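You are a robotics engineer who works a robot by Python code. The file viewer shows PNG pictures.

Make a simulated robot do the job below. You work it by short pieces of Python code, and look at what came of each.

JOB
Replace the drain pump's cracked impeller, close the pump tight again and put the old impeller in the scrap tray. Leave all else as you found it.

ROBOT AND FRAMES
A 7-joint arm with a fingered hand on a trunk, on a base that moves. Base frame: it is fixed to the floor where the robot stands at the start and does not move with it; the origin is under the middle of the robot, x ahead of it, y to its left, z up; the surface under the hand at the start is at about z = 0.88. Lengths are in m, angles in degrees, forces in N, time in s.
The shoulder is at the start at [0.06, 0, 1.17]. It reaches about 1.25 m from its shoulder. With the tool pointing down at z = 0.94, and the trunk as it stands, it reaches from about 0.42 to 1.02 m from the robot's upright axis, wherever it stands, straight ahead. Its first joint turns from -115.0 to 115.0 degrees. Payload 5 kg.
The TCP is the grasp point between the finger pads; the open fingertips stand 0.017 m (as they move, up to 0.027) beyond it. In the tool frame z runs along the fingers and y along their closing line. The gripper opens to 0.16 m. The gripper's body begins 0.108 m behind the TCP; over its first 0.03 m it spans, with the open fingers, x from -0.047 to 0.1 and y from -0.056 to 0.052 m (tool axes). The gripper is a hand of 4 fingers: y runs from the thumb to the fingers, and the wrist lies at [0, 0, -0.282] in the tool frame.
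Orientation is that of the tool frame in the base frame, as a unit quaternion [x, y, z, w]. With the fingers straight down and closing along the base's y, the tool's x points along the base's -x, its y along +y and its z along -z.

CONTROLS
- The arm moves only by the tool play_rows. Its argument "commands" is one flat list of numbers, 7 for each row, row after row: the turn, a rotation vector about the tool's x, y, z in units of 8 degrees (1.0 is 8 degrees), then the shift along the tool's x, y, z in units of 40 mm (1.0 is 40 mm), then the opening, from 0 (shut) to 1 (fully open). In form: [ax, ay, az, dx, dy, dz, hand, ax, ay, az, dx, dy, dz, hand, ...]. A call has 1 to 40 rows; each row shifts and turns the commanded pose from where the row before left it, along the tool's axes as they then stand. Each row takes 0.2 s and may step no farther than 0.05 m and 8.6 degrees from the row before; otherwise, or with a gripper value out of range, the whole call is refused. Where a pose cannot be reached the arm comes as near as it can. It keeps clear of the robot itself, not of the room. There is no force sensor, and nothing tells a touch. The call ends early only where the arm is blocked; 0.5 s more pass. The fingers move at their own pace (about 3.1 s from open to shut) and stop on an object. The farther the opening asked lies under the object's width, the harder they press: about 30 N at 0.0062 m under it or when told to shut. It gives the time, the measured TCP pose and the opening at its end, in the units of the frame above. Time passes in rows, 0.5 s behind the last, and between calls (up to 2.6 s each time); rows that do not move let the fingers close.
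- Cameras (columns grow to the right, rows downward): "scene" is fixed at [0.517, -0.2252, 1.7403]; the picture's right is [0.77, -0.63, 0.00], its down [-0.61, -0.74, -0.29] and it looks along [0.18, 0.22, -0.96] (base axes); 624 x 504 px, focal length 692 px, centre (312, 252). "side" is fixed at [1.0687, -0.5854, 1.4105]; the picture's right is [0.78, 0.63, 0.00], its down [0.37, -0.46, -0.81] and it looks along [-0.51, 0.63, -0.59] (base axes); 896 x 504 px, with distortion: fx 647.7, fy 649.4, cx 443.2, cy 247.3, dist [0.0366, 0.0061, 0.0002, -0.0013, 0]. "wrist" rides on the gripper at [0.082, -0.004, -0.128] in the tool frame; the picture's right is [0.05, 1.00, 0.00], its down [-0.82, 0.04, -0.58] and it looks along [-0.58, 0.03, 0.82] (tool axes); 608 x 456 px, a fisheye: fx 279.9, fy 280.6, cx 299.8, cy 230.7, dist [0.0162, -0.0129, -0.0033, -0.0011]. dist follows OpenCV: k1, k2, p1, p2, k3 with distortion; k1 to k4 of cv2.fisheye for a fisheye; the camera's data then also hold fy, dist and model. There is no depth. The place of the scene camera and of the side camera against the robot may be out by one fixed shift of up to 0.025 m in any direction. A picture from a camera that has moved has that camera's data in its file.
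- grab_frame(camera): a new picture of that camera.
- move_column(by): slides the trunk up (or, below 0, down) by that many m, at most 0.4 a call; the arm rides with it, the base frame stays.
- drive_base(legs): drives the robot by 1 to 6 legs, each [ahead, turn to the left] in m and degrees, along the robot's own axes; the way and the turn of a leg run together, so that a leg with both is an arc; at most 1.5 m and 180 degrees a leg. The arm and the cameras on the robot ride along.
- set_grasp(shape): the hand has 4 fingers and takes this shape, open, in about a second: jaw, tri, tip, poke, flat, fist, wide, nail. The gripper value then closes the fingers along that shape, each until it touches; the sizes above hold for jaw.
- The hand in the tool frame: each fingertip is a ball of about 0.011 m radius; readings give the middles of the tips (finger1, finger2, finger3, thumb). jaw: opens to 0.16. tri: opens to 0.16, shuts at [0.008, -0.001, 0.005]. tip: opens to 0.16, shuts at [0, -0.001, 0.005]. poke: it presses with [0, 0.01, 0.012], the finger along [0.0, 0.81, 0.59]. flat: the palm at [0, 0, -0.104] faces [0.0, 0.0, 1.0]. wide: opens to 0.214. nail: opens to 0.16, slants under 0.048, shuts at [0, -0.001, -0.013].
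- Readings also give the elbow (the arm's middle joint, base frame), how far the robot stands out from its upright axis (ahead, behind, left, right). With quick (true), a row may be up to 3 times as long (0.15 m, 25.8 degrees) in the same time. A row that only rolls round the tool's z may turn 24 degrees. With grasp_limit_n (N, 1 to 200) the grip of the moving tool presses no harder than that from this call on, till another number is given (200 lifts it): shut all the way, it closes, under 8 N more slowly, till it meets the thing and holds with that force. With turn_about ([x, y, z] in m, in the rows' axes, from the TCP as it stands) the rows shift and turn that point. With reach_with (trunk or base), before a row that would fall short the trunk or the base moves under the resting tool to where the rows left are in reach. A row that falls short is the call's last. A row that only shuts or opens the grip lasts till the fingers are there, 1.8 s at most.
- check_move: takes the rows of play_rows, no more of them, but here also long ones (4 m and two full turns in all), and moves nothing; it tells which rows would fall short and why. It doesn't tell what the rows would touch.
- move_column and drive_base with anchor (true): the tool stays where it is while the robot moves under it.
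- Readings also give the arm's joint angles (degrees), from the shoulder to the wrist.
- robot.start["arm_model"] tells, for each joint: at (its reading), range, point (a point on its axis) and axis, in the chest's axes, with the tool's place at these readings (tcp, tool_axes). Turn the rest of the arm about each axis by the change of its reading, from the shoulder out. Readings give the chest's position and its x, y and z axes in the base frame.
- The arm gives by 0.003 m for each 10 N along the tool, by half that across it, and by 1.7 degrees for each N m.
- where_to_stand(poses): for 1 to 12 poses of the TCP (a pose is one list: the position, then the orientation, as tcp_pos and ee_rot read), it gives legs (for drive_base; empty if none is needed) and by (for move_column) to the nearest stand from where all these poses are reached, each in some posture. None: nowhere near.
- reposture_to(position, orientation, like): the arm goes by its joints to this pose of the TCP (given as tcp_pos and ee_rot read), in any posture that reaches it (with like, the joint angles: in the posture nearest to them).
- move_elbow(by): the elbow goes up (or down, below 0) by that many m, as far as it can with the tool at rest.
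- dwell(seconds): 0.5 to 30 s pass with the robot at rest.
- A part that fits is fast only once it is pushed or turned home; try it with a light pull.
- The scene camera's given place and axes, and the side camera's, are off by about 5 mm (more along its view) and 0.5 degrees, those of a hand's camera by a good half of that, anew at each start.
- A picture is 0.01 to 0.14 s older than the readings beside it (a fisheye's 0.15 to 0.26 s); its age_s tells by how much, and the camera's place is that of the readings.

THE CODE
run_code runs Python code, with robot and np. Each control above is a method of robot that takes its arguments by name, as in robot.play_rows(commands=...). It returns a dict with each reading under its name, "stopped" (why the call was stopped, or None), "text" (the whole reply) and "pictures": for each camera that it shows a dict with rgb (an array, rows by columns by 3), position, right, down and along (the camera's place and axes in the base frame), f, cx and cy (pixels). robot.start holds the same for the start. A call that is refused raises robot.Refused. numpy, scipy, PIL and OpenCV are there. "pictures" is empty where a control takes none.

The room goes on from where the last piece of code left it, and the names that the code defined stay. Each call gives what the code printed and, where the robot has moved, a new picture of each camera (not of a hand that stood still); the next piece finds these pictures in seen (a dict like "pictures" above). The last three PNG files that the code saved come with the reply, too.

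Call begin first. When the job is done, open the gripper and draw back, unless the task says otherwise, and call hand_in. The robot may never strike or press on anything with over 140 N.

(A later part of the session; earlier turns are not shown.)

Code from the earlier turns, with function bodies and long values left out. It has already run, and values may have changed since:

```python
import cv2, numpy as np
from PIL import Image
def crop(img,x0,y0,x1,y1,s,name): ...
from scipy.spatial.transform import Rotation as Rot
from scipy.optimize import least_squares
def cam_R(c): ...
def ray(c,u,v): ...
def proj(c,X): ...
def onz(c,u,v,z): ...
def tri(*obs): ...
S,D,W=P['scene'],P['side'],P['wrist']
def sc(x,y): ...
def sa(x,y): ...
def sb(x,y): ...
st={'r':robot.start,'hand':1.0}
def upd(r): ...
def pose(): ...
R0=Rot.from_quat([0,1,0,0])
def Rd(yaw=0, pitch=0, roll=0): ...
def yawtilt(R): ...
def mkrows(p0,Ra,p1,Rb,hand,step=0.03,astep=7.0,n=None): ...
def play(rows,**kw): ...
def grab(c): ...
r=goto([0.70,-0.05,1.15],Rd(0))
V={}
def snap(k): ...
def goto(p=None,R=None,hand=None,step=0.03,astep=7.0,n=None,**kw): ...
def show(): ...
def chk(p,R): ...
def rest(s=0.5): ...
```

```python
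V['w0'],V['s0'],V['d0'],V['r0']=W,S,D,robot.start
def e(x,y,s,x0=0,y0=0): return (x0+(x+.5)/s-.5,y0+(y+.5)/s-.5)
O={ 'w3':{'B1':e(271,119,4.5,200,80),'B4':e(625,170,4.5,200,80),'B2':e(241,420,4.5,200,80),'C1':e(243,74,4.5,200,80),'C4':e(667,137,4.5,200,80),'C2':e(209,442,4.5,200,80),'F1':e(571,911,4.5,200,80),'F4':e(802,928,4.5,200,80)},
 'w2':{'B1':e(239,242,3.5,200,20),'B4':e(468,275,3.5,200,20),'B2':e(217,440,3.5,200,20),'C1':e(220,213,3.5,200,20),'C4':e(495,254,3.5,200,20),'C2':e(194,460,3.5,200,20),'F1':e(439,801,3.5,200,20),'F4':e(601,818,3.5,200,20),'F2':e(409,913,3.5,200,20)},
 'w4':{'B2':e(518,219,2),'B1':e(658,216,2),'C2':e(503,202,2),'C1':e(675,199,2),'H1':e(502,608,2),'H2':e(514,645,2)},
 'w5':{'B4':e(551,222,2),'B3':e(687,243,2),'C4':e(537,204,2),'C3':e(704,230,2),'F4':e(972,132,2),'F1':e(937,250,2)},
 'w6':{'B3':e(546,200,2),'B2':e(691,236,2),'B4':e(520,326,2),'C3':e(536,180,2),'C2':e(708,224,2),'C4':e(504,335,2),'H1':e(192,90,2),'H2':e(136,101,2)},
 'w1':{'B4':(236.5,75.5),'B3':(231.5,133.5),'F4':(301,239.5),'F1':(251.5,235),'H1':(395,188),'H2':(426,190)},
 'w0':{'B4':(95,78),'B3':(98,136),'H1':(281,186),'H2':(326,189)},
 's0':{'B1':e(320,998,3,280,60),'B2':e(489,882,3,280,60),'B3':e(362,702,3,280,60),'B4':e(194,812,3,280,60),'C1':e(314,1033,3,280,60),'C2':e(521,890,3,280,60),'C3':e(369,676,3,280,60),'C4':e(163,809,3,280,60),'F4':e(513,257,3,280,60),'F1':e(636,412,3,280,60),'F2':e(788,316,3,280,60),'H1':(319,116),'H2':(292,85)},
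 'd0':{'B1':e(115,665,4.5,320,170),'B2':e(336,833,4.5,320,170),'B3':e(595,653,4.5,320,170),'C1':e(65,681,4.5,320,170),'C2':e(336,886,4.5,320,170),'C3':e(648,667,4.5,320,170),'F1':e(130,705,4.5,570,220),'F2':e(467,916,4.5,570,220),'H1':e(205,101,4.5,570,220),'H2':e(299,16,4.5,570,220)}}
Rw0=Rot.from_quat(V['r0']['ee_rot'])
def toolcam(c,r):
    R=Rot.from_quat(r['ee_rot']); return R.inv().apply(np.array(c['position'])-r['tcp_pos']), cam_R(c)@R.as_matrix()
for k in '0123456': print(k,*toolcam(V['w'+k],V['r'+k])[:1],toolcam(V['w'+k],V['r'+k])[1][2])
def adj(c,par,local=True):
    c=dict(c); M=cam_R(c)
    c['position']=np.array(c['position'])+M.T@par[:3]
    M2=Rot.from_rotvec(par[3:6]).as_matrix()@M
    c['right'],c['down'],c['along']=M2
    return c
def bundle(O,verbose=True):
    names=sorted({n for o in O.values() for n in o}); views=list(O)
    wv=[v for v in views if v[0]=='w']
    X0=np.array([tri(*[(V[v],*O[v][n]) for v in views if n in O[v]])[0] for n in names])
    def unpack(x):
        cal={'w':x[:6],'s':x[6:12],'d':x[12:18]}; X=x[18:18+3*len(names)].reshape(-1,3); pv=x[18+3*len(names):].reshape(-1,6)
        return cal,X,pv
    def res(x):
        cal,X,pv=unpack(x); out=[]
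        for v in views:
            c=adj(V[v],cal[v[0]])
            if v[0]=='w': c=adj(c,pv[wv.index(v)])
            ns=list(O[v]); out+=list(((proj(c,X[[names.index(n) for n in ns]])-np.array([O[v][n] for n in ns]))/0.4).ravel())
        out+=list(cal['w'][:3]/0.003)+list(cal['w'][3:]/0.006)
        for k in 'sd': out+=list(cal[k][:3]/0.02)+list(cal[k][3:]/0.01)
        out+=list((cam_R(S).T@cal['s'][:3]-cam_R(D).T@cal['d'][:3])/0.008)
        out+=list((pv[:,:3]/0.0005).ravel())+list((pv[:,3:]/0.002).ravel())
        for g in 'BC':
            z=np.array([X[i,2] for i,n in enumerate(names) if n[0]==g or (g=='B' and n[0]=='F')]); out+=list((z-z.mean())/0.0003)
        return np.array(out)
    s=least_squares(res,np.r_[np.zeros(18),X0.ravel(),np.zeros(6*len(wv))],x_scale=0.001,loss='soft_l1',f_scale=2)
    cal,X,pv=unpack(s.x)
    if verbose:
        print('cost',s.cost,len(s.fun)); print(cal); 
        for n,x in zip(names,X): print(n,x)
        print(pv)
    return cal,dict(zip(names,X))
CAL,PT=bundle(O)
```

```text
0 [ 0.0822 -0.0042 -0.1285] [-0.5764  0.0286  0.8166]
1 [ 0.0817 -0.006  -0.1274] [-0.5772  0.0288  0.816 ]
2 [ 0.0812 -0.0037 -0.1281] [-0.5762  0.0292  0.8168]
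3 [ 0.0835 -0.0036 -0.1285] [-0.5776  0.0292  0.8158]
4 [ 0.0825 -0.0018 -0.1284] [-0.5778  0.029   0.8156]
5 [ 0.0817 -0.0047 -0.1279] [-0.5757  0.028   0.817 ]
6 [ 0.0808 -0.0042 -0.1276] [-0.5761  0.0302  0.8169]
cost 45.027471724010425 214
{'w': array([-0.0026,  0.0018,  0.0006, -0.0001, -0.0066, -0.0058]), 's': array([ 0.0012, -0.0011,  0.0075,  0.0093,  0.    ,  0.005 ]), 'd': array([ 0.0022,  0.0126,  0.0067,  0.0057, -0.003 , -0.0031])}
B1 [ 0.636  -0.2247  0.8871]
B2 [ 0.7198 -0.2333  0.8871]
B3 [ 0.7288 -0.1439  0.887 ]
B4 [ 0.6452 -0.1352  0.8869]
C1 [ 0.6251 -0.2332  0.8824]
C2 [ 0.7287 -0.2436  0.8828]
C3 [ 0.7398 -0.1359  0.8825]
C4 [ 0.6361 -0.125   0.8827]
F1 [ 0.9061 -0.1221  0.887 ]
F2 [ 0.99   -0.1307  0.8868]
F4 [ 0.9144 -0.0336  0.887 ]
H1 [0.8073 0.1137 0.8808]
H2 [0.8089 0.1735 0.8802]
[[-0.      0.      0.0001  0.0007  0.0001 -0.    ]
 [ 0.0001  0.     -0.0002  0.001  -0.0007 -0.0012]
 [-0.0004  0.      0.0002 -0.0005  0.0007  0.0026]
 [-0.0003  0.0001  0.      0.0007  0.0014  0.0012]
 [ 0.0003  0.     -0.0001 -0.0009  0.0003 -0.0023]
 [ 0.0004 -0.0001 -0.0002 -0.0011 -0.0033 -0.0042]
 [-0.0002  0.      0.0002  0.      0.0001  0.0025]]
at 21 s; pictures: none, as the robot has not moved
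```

```python
def C(v):
    return adj(V[v],CAL[v[0]])
g=robot.grab_frame(camera='wrist'); print({k:v for k,v in g.items() if k!='pictures'}); print(toolcam(g['pictures']['wrist'],st['r'])[0])
def circ(c,r,z,n=72): 
    t=np.linspace(0,2*np.pi,n+1); return np.stack([c[0]+r*np.cos(t),c[1]+r*np.sin(t),np.full(n+1,z)],1)
def overlay(v,curves,box,s,name,col=(0,255,0),cam=None,gain=1.0):
    x0,y0,x1,y1=[int(b) for b in box]
    x0=max(x0,0);y0=max(y0,0);x1=min(x1,V[v]['rgb'].shape[1]);y1=min(y1,V[v]['rgb'].shape[0])
    im=np.array(Image.fromarray(np.asarray(V[v]['rgb']).astype(np.uint8)[y0:y1,x0:x1]).resize((int((x1-x0)*s),int((y1-y0)*s)),Image.BICUBIC))
    if gain!=1: im=(255*(im/255.)**(1/gain)).astype(np.uint8)
    c=cam or C(v)
    for cu in curves:
        q=(proj(c,cu)-[x0,y0]+.5)*s-.5
        if len(q)==1: cv2.circle(im,tuple(int(a) for a in q[0]),3,col,1)
        else: cv2.polylines(im,[np.round(q*16).astype(np.int32)],False,col,1,cv2.LINE_AA,4)
    if name: Image.fromarray(im).save(name)
    return im
def around(v,X,h):
    u=proj(C(v),X)[0]; return (u[0]-h,u[1]-h,u[0]+h,u[1]+h)
def mosaic(ims,name,cols=2):
    h=max(i.shape[0] for i in ims);w=max(i.shape[1] for i in ims)
    rows=(len(ims)+cols-1)//cols
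    M=np.zeros((h*rows,w*cols,3),np.uint8)
    for k,i in enumerate(ims): M[(k//cols)*h:(k//cols)*h+i.shape[0],(k%cols)*w:(k%cols)*w+i.shape[1]]=i
    Image.fromarray(M).save(name)
print('cap',tri((C('s0'),*e(371,795,3,280,60)),(C('d0'),*e(310,205,4.5,320,170)),(C('w4'),*e(607,384,2)),(C('w5'),*e(598,402,2)),(C('w6'),*e(602,393,2)),(C('w2'),*e(342,446,3.5,200,20))))
print('flange',tri((C('s0'),*e(345,835,3,280,60)),(C('d0'),*e(326,470,4.5,320,170))))
print('handle',tri((C('s0'),*e(418,838,3,280,60)),(C('d0'),*e(238,153,4.5,320,170))),tri((C('s0'),*e(345,733,3,280,60)),(C('d0'),*e(375,85,4.5,320,170))))
print('inlet',tri((C('s0'),*e(484,728,3,280,60)),(C('d0'),*e(472,392,4.5,320,170))))
print('outlet',tri((C('s0'),*e(235,897,3,280,60)),(C('w4'),*e(711,334,2)),(C('w5'),*e(493,338,2))))
print('imp',tri((C('s0'),*e(91,482,3,280,60)),(C('d0'),*e(821,318,4.5,320,170)),(C('w6'),*e(317,237,2)),(C('w5'),*e(660,5,2))))
PC=np.array([0.6824,-0.1843])
cur=[circ(PC,0.028,1.024),circ(PC,0.035,0.945),circ(PC,0.035,0.938)]
mosaic([overlay(v,cur,around(v,[*PC,0.98],75),4,None) for v in ['d0','s0','w3','w4','w5','w6']],'a.png',3)
```

```text
{'stopped': None, 'text': 'taken', 'taken': ''}
[ 0.0808 -0.0042 -0.1276]
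cap (array([ 0.6752, -0.1835,  1.0235]), [0.0007, 0.0004, 0.0014, 0.0012, 0.0003, 0.0004])
flange (array([ 0.6752, -0.1842,  0.9455]), [0.0001, 0.0001])
handle (array([ 0.6737, -0.2049,  1.0473]), [0.0006, 0.0006]) (array([ 0.6779, -0.1632,  1.0469]), [0.0, 0.0])
inlet (array([ 0.7289, -0.1896,  0.9985]), [0.0005, 0.0005])
outlet (array([ 0.6229, -0.1779,  0.9714]), [0.0011, 0.002, 0.001])
imp (array([ 0.6998, -0.0007,  0.8999]), [0.0004, 0.0004, 0.0006, 0.0011])
at 21 s; pictures: a.png
```

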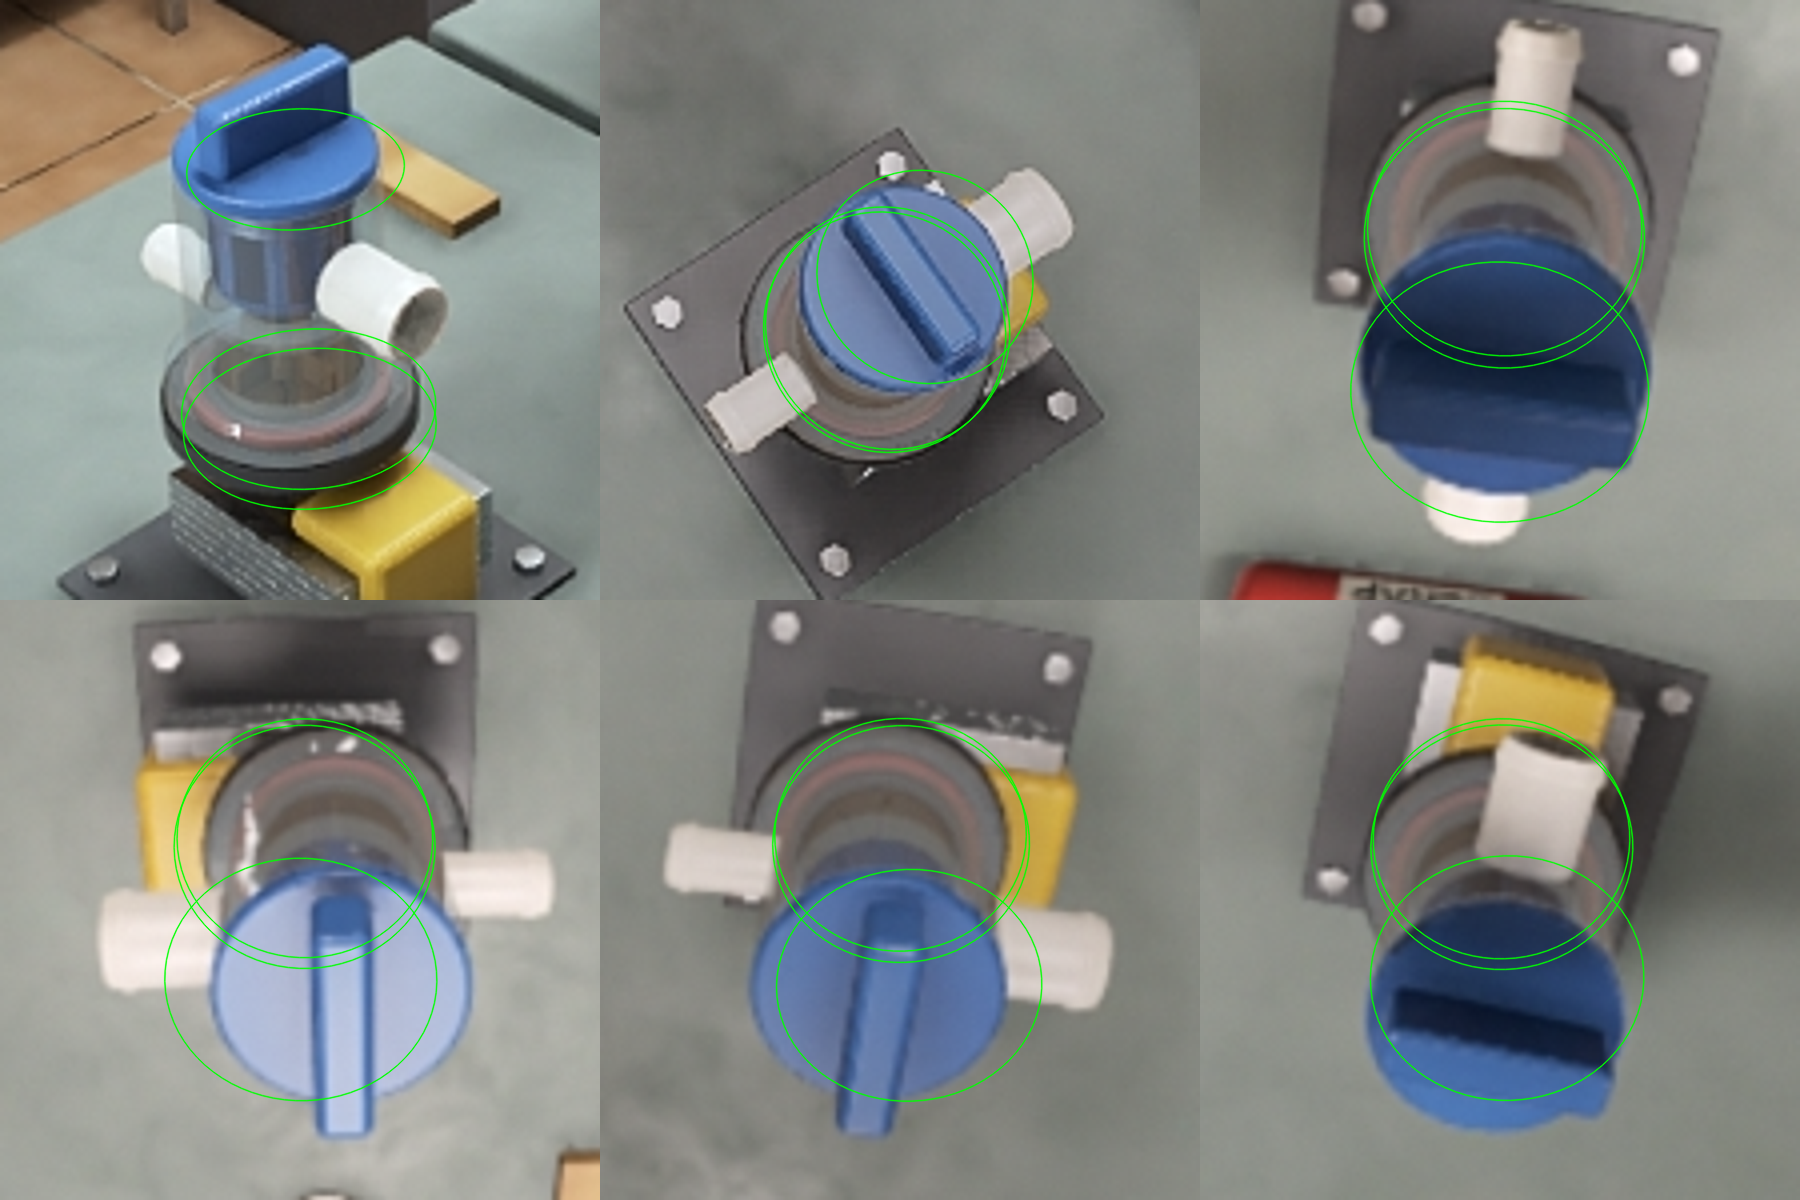

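```python
PC=np.array([0.6753,-0.1836])
goto([0.68,-0.184,1.11],Rd(-90),astep=8); goto([0.66,-0.184,1.11],Rd(0),astep=8); show()
print(chk([0.62,-0.184,1.08],Rd(0,-45)))
goto([0.62,-0.184,1.08],Rd(0,-45)); show()
goto([0.62,-0.184,0.99],Rd(0,-45)); show()
goto([0.66,-0.184,0.98],Rd(0,-45),step=0.015); rest(); show(); snap('7')
overlay('w7',[],around('w7',[*PC,0.98],110),5,'a.png');
```

```text
t 26.1 tcp [ 0.6613 -0.1829  1.1089] err mm [ 1.3  1.1 -1.1] yaw/tilt [ 0.23 -0.11 -0.  ] rerr [0.   0.11 0.23] w 0.16 jaw J [39.2, 23.9, 28.4, 102.9, -13.5, 56.6, -95.7]
every row is in reach
fingertips at the last pose, as now bent (base frame): [[0.604, -0.094, 1.055], [0.625, -0.094, 1.076], [0.646, -0.094, 1.097], [0.624, -0.276, 1.077]]
t 28.3 tcp [ 0.6218 -0.1836  1.0805] err mm [1.8 0.4 0.5] yaw/tilt [-0.11 40.35 -0.04] rerr [ 0.04  0.23 -0.11] w 0.16 jaw J [86.3, 23.1, 67.1, 138.6, 8.0, -9.1, -127.2]
t 29.6 tcp [ 0.6185 -0.1849  0.9891] err mm [-1.5 -0.9 -0.9] yaw/tilt [ 0.15 40.38  0.15] rerr [0.06 0.18 0.15] w 0.16 jaw J [74.4, 34.0, 53.7, 140.7, 6.6, -21.8, -132.6]
t 31.1 tcp [ 0.661  -0.185   0.9808] err mm [ 1.  -1.   0.8] yaw/tilt [ 0.21 40.53  0.09] rerr [-0.09 -0.03  0.21] w 0.16 jaw J [68.1, 36.2, 50.0, 135.9, 9.6, -21.5, -134.4]
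at 31 s; pictures: scene, wrist, side, a.png
```

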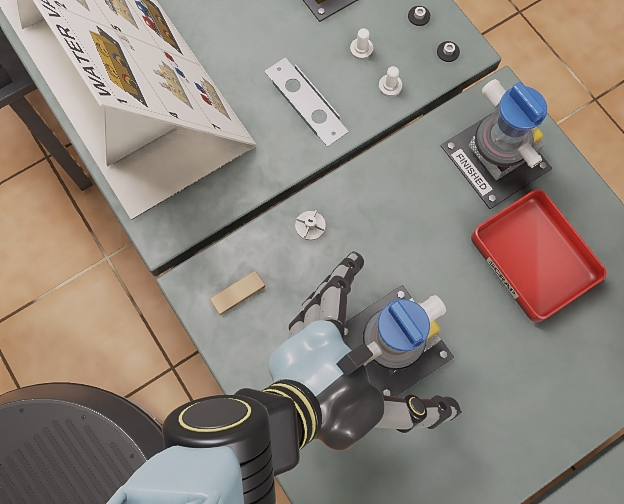

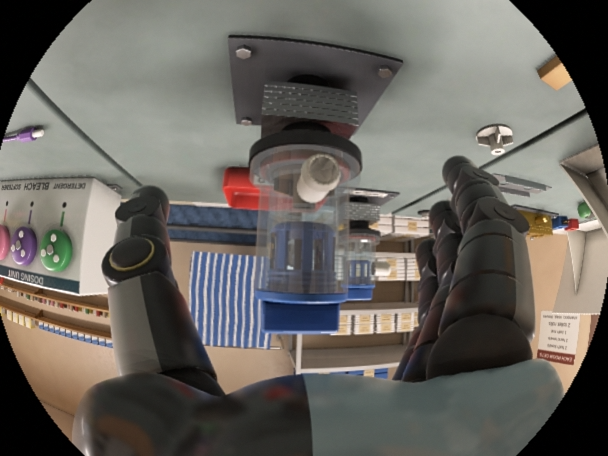

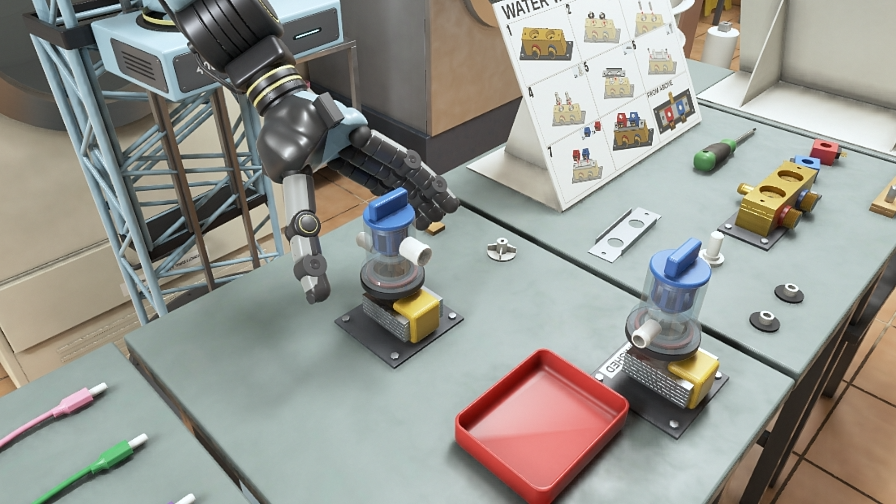

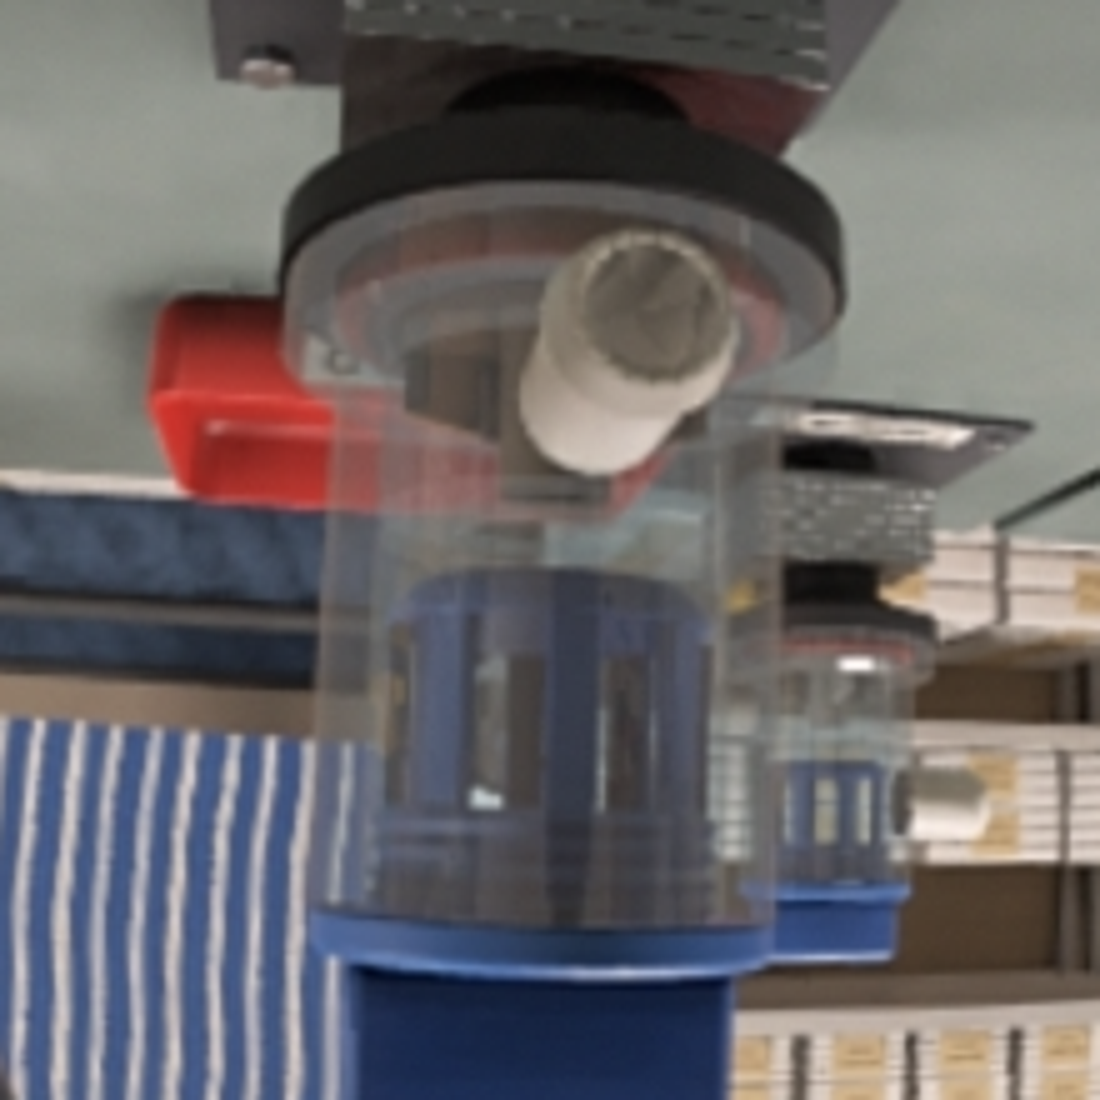

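```python
cur=[circ(PC,0.035,0.939),circ(PC,0.035,0.947),circ(PC,0.034,0.953),circ(PC,0.0265,1.021),circ(PC,0.0265,1.026),circ(PC,0.0265,0.953),circ(PC,0.006,0.970),circ(PC,0.019,0.950)]
im=overlay('w7',cur,around('w7',[*PC,0.98],110),5,None,gain=1.3)
Image.fromarray(im[::-1,::-1]).save('a.png')
overlay('d0',cur,around('d0',[*PC,0.98],70),7,'b.png');
im=overlay('w7',[],(440,95,540,185),9,None); Image.fromarray(im[::-1,::-1]).save('c.png')
```

```text
at 31 s; pictures: a.png, b.png, c.png
```

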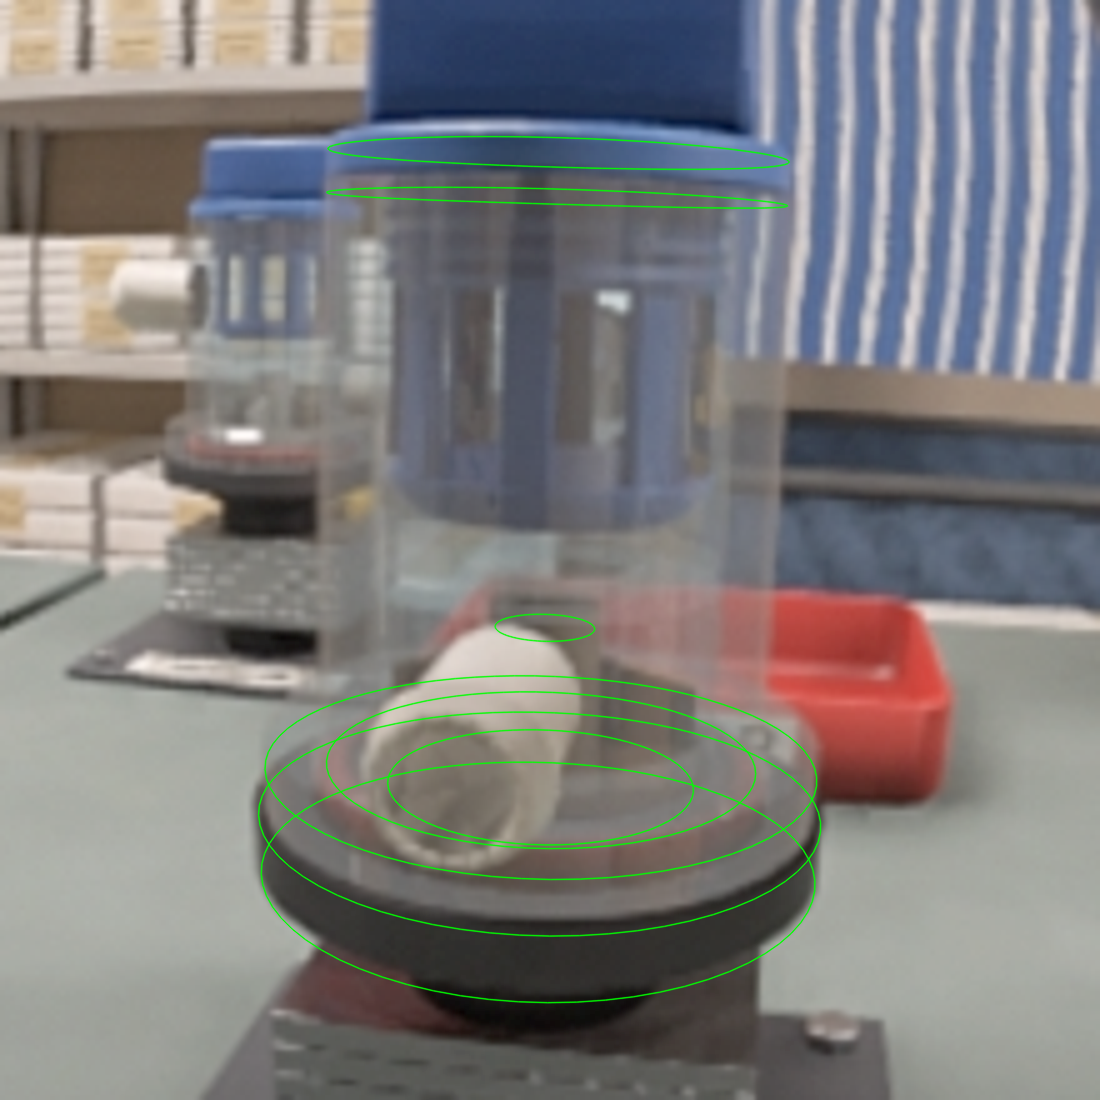

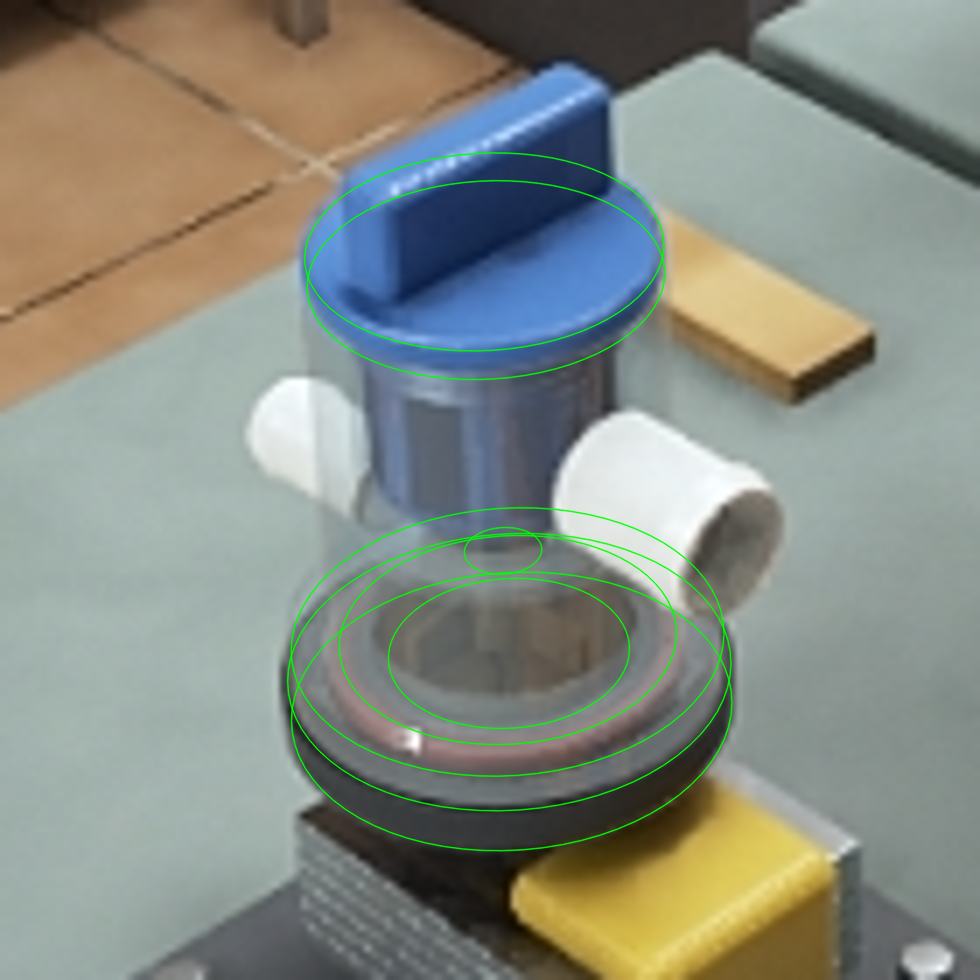

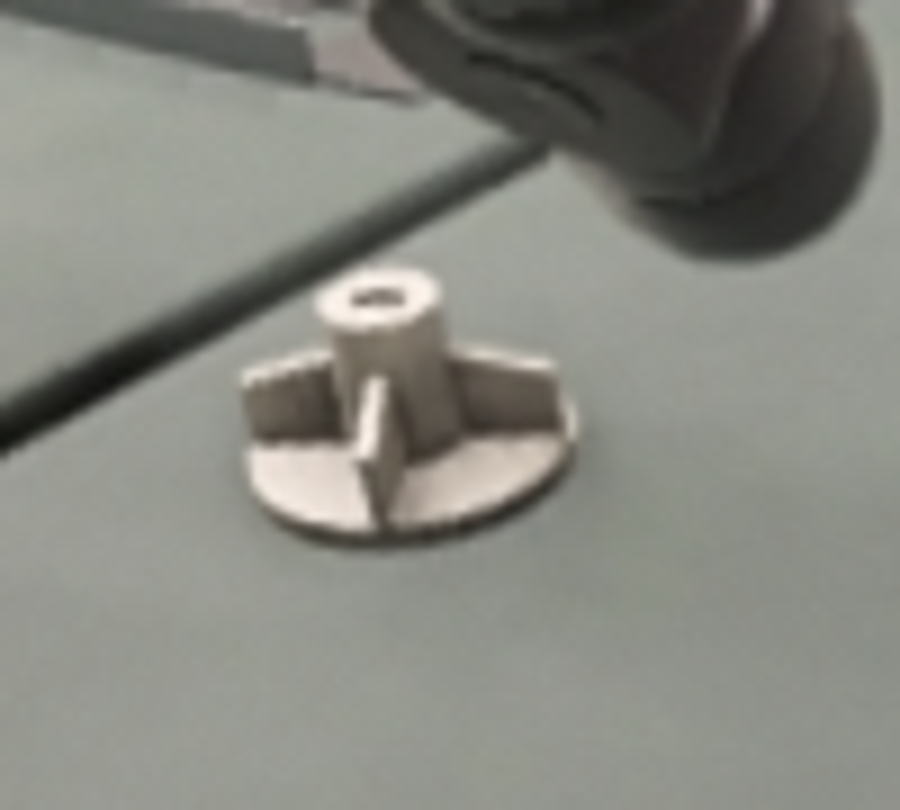

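```python
goto([0.62,-0.184,0.99],Rd(0,-45),step=0.02); goto([0.62,-0.184,1.09],Rd(0,-45))
goto([0.675,-0.184,1.11],Rd(0)); show()
Y0=-185.8
goto([0.675,-0.184,1.11],Rd(-90),astep=12); goto([0.675,-0.184,1.11],Rd(Y0),hand=0.55,astep=12); rest(); show()
print(st['r']['fingertips'])
def tcp_for(axis_xy,z,yaw,off=(0,-0.001)):
    # TCP so that the tool point (off_x, off_y) lies on the given vertical axis
    d=Rd(yaw).apply([off[0],off[1],0]); return np.array([axis_xy[0]-d[0],axis_xy[1]-d[1],z])
goto(tcp_for(PC,1.06,Y0),Rd(Y0),step=0.02); rest(); show(); snap('8')
```

```text
t 35.5 tcp [ 0.6757 -0.1833  1.109 ] err mm [ 0.7  0.7 -1. ] yaw/tilt [-0.    0.    0.11] rerr [0.11 0.   0.  ] w 0.16 jaw J [40.6, 26.0, 31.2, 100.6, -15.5, 57.9, -93.6]
t 40.1 tcp [ 0.6763 -0.1835  1.1097] err mm [ 1.3  0.5 -0.3] yaw/tilt [174.27  -0.46   0.02] rerr [0.02 0.46 0.07] w 0.0872 jaw J [11.5, 23.3, -6.5, 100.3, 2.9, 56.8, 76.6]
[[0.0302, 0.0542, 0.0061], [0.0003, 0.0539, 0.0063], [-0.0296, 0.0538, 0.0058], [-0.0005, -0.0564, 0.0044]]
t 41.6 tcp [ 0.6743 -0.1842  1.0603] err mm [-0.9  0.4  0.3] yaw/tilt [174.38  -0.46   0.02] rerr [0.02 0.46 0.18] w 0.0877 jaw J [11.5, 26.2, -6.5, 103.0, 3.5, 51.3, 76.0]
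at 42 s; pictures: scene, wrist, side
```

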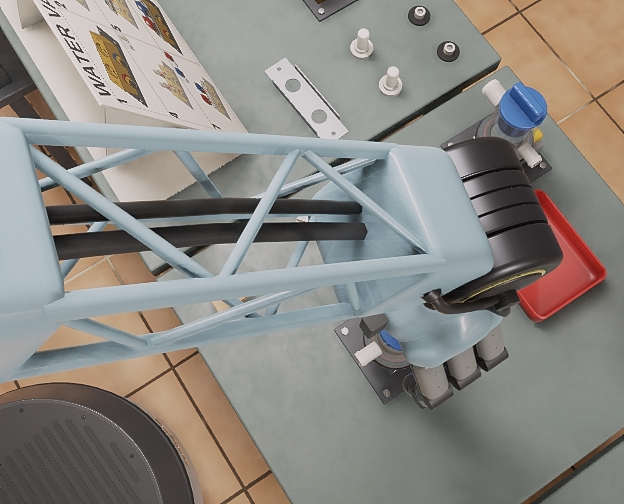

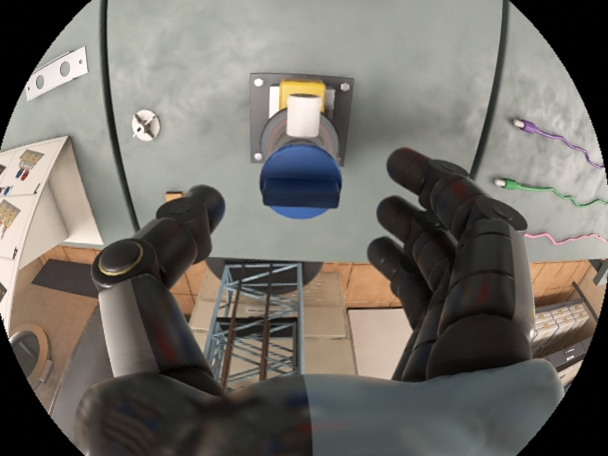

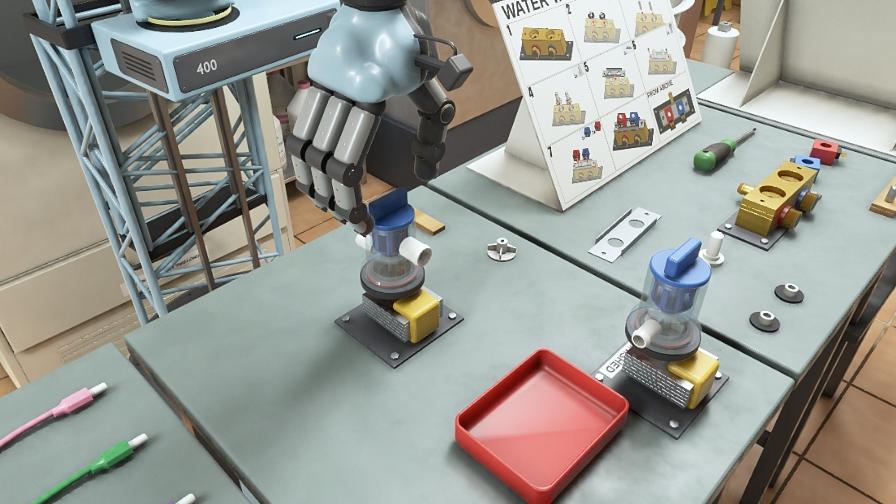

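```python
goto(tcp_for(PC,1.014,Y0),Rd(Y0),step=0.012); show(); snap('9')
def grip(h,n=1,**kw):
    st['hand']=h
    r=play([[0,0,0,0,0,0,h]]*n,**kw); show(); print(r['fingertips']); return r
grip(0.40)
grip(0.0,2,grasp_limit_n=20); rest(); show(); print(st['r']['fingertips']); snap('10')
mosaic([overlay('d10',[],around('d10',[*PC,1.0],90),4,None),overlay('w10',[],(150,80,450,380),2.4,None)],'a.png')
```

```text
t 42.8 tcp [ 0.6759 -0.1839  1.0128] err mm [ 0.7  0.7 -1.2] yaw/tilt [174.38  -0.46   0.02] rerr [0.02 0.46 0.18] w 0.0877 jaw J [11.6, 29.6, -6.4, 104.4, 4.2, 46.5, 75.5]
t 44.3 tcp [ 0.6754 -0.1843  1.0126] err mm [ 0.2  0.3 -1.4] yaw/tilt [174.38  -0.46   0.02] rerr [0.02 0.46 0.18] w 0.0644 jaw J [11.6, 29.6, -6.5, 104.5, 4.2, 46.5, 75.5]
[[0.0294, 0.0419, 0.0058], [0.0002, 0.0421, 0.0053], [-0.0301, 0.0421, 0.0056], [0.0004, -0.0447, 0.0037]]
t 45.8 tcp [ 0.6754 -0.1841  1.0127] err mm [ 0.2  0.5 -1.3] yaw/tilt [174.38  -0.46   0.02] rerr [0.02 0.46 0.18] w 0.0459 jaw J [11.6, 29.6, -6.5, 104.5, 4.2, 46.5, 75.5]
[[0.0292, 0.0241, 0.0058], [-0.001, 0.0368, 0.0074], [-0.0303, 0.0245, 0.0055], [0.0001, -0.0408, 0.0036]]
t 46.3 tcp [ 0.677  -0.185   1.0137] err mm [ 1.8 -0.4 -0.3] yaw/tilt [174.38  -0.46   0.02] rerr [0.02 0.46 0.18] w 0.0414 jaw J [11.6, 29.6, -6.5, 104.5, 4.2, 46.5, 75.5]
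[[0.03, 0.0185, 0.0068], [-0.001, 0.0368, 0.0074], [-0.0302, 0.02, 0.007], [0.0001, -0.0408, 0.0036]]
at 46 s; pictures: scene, wrist, side, a.png
```

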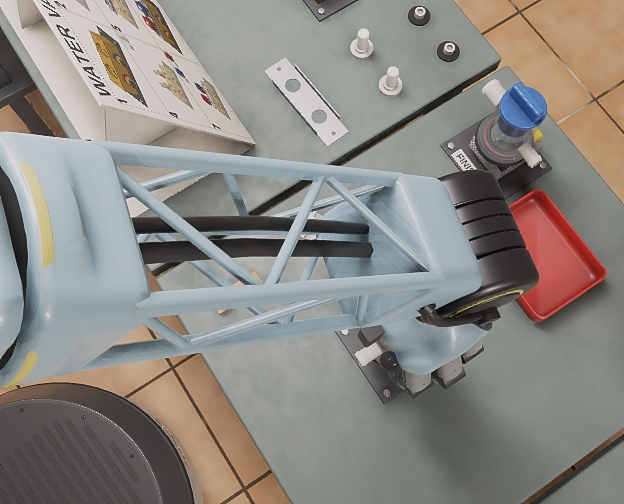

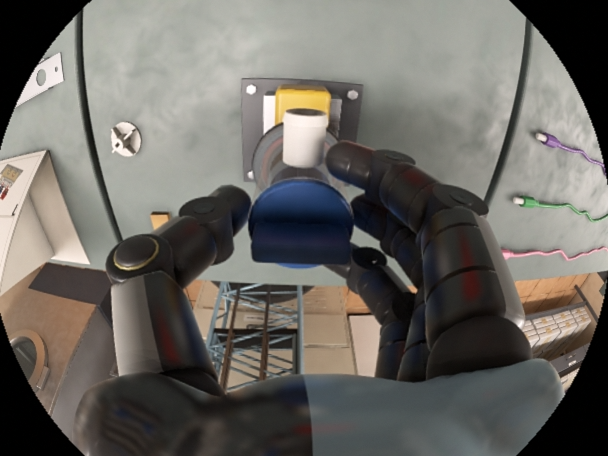

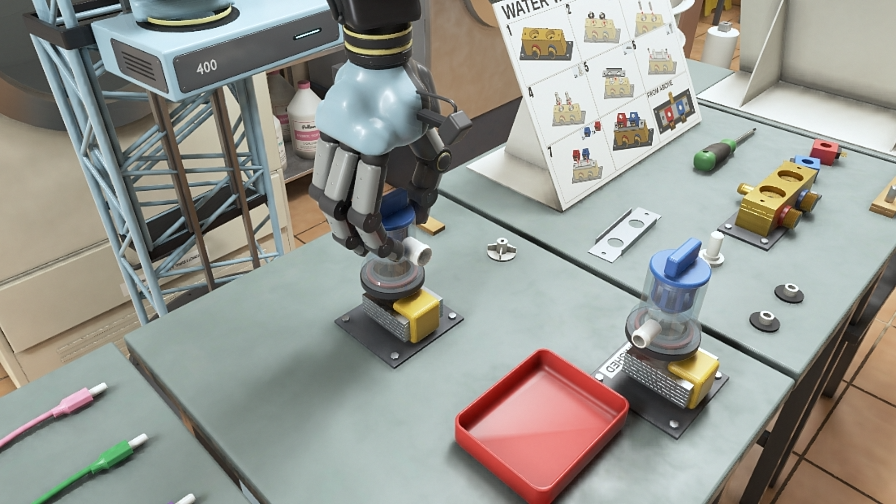

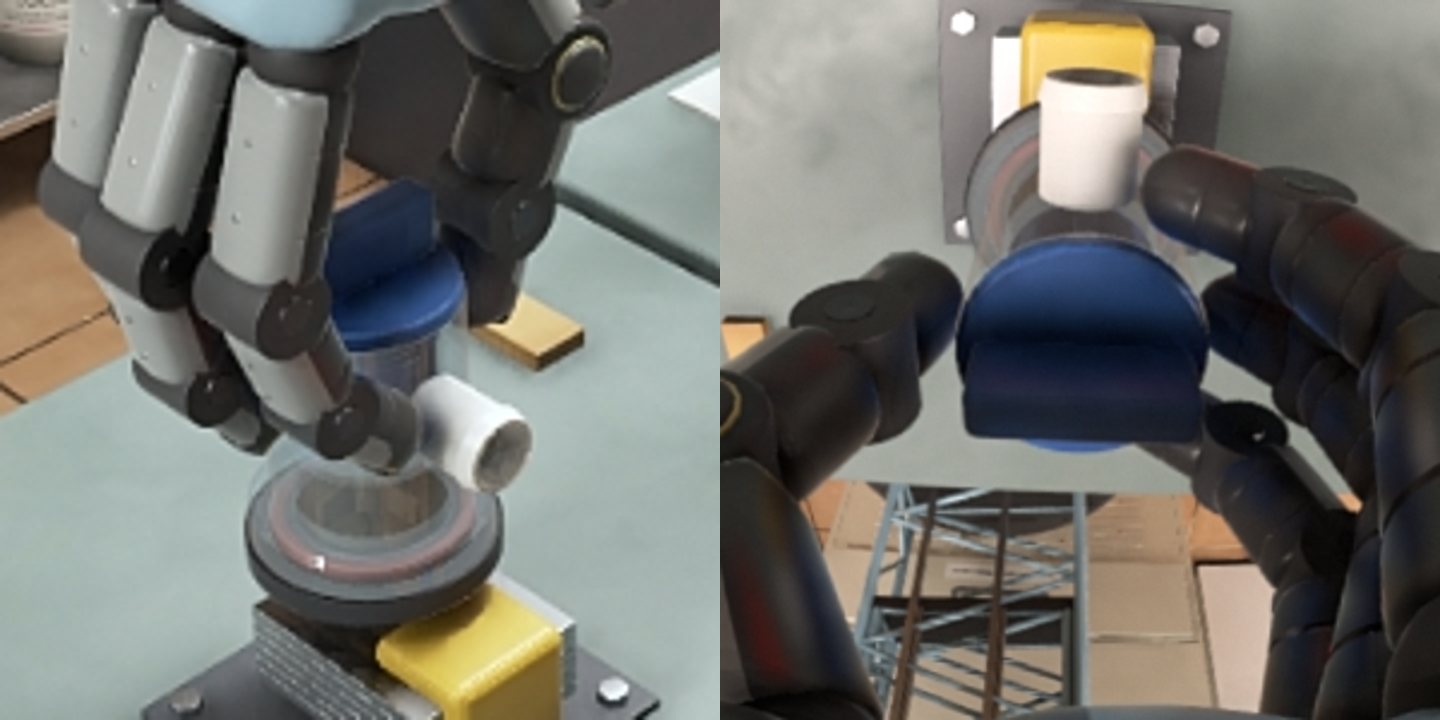

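```python
grip(0.0,2)
st['yaw']=Y0
def turn(yaw,z=None,axis=None,off=(0,-0.001),astep=3,**kw):
    # turn about the pump axis in small rows
    axis=PC if axis is None else axis
    y0=st['yaw']; z0=st['cp'][2]; z=z0 if z is None else z
    n=max(1,int(np.ceil(abs(yaw-y0)/astep))); rows=[]; p,R=st['cp'],st['cR']
    for i in range(1,n+1):
        yy=y0+(yaw-y0)*i/n; p1=tcp_for(axis,z0+(z-z0)*i/n,yy,off); R1=Rd(yy)
        rows+=mkrows(p,R,p1,R1,st['hand'],n=1); p,R=p1,R1
    r=play(rows,**kw); st['cp'],st['cR'],st['yaw']=p,R,yaw
    if r.get('stopped'):
        print(r['text']); st['cp'],st['cR']=pose()
    show(); print(r['fingertips']); return r
turn(Y0+12,astep=2); snap('11')
def look(k,name='a.png',X=None):
    X=[*PC,1.0] if X is None else X
    mosaic([overlay('d'+k,[],around('d'+k,X,90),4,None),overlay('w'+k,[],(150,50,450,350),2.4,None)],name)
look('11')
```

```text
t 46.9 tcp [ 0.6768 -0.1853  1.0126] err mm [ 1.6 -0.7 -1.4] yaw/tilt [174.38  -0.46  -0.09] rerr [-0.09  0.46  0.18] w 0.0391 jaw J [11.5, 29.6, -6.5, 104.6, 4.1, 46.4, 75.6]
[[0.0294, 0.0176, 0.0063], [-0.0002, 0.0348, 0.0071], [-0.0295, 0.0184, 0.0058], [-0.0001, -0.0373, 0.0039]]
t 48.4 tcp [ 0.6771 -0.1851  1.0131] err mm [ 1.7 -0.5 -0.9] yaw/tilt [-174.61    0.01   -0.23] rerr [-0.23 -0.01 -0.81] w 0.0381 jaw J [13.4, 29.3, -4.1, 104.8, 2.4, 46.0, 66.0]
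[[0.0294, 0.0176, 0.0063], [-0.0002, 0.0348, 0.0071], [-0.0296, 0.0171, 0.0066], [-0.0001, -0.0368, 0.0046]]
at 48 s; pictures: scene, wrist, side, a.png
```

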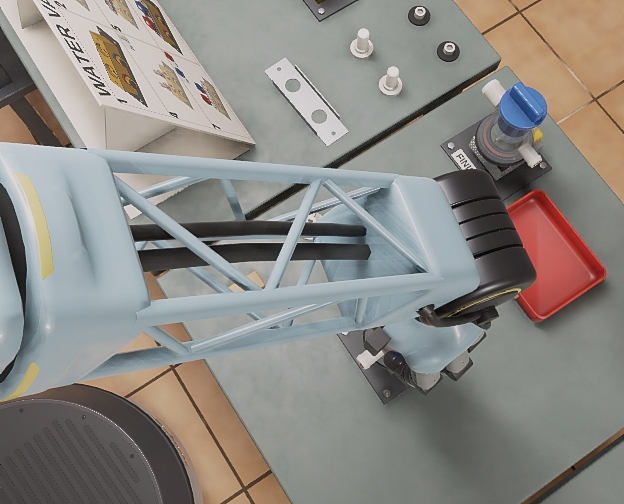

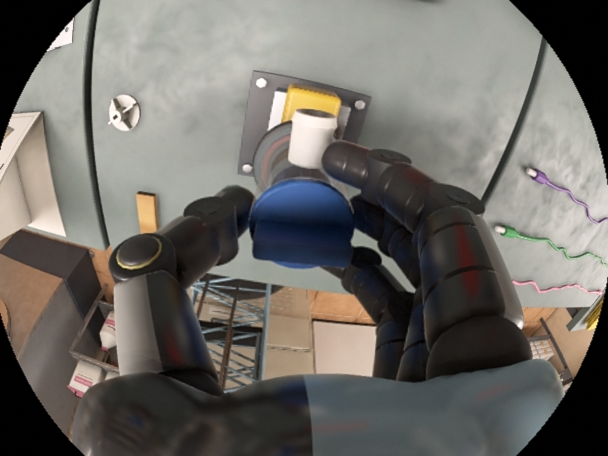

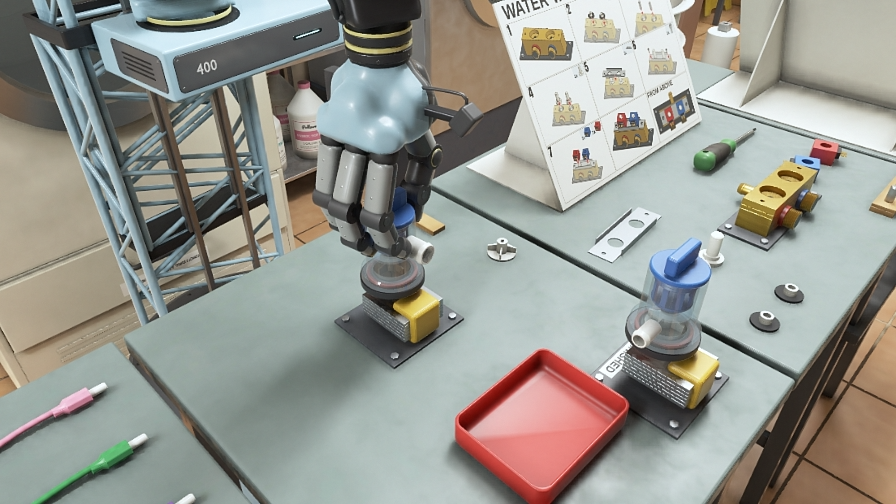

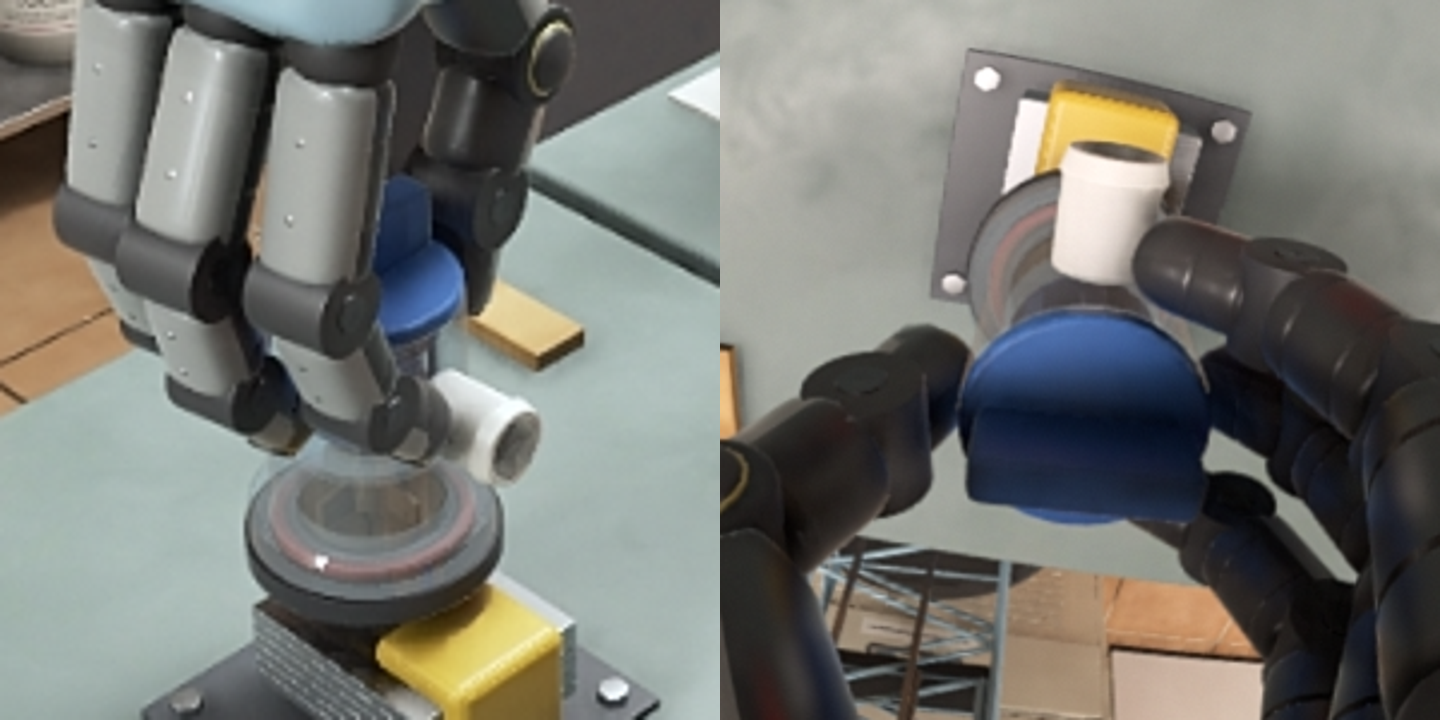

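```python
def pipe(c,ang,z,r0,r1,R):
    a=np.radians(ang); u=np.array([np.cos(a),np.sin(a),0]); v=np.array([-np.sin(a),np.cos(a),0]); w=np.array([0,0,1.])
    t=np.linspace(0,2*np.pi,37)[:,None]; c3=np.array([c[0],c[1],z])
    return [c3+u*r+R*(v*np.cos(t)+w*np.sin(t)) for r in (r0,r1)]
def housing(c,ang,dz=0):
    return pipe(c,ang,0.9985+dz,0.0265,0.054,0.0105)+pipe(c,ang+180,0.9714+dz,0.0265,0.053,0.0075)+[circ(c,0.0265,1.0265+dz),circ(c,0.034,0.954+dz)]
def look(k,ang,name='a.png',c=None,dz=0):
    c=PC if c is None else c; X=[*c,1.0+dz]; cur=housing(c,ang,dz)
    ims=[overlay('d'+k,cur,around('d'+k,X,90),3.5,None),overlay('w'+k,cur,(180,60,420,300),2.625,None),overlay('s'+k,cur,around('s'+k,X,70),4.5,None)]
    if name: mosaic(ims,name,3)
    return ims
turn(Y0+24,astep=2); snap('12')
turn(Y0+36,astep=2); snap('13')
mosaic(look('9',-5.8,None)+look('12',-5.8+19,None)+look('13',-5.8+31,None),'a.png',3)
```

```text
t 49.8 tcp [ 0.6762 -0.1847  1.013 ] err mm [ 0.6 -0.2 -1. ] yaw/tilt [-162.51    0.17   -0.32] rerr [-0.32 -0.17 -0.71] w 0.0382 jaw J [16.6, 29.2, 0.1, 104.9, -0.5, 45.9, 56.3]
[[0.0294, 0.0176, 0.0063], [-0.0002, 0.0348, 0.0071], [-0.0296, 0.0171, 0.0066], [-0.0001, -0.0368, 0.0046]]
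t 51.2 tcp [ 0.6763 -0.1848  1.013 ] err mm [ 0.5 -0.3 -1. ] yaw/tilt [-149.98    0.01   -0.47] rerr [-0.47 -0.01 -0.18] w 0.038 jaw J [18.7, 29.2, 2.8, 104.8, -2.4, 45.9, 45.4]
[[0.0294, 0.0176, 0.0063], [-0.0002, 0.0348, 0.0071], [-0.0296, 0.0171, 0.0066], [-0.0001, -0.0368, 0.0046]]
at 51 s; pictures: scene, wrist, side, a.png
```

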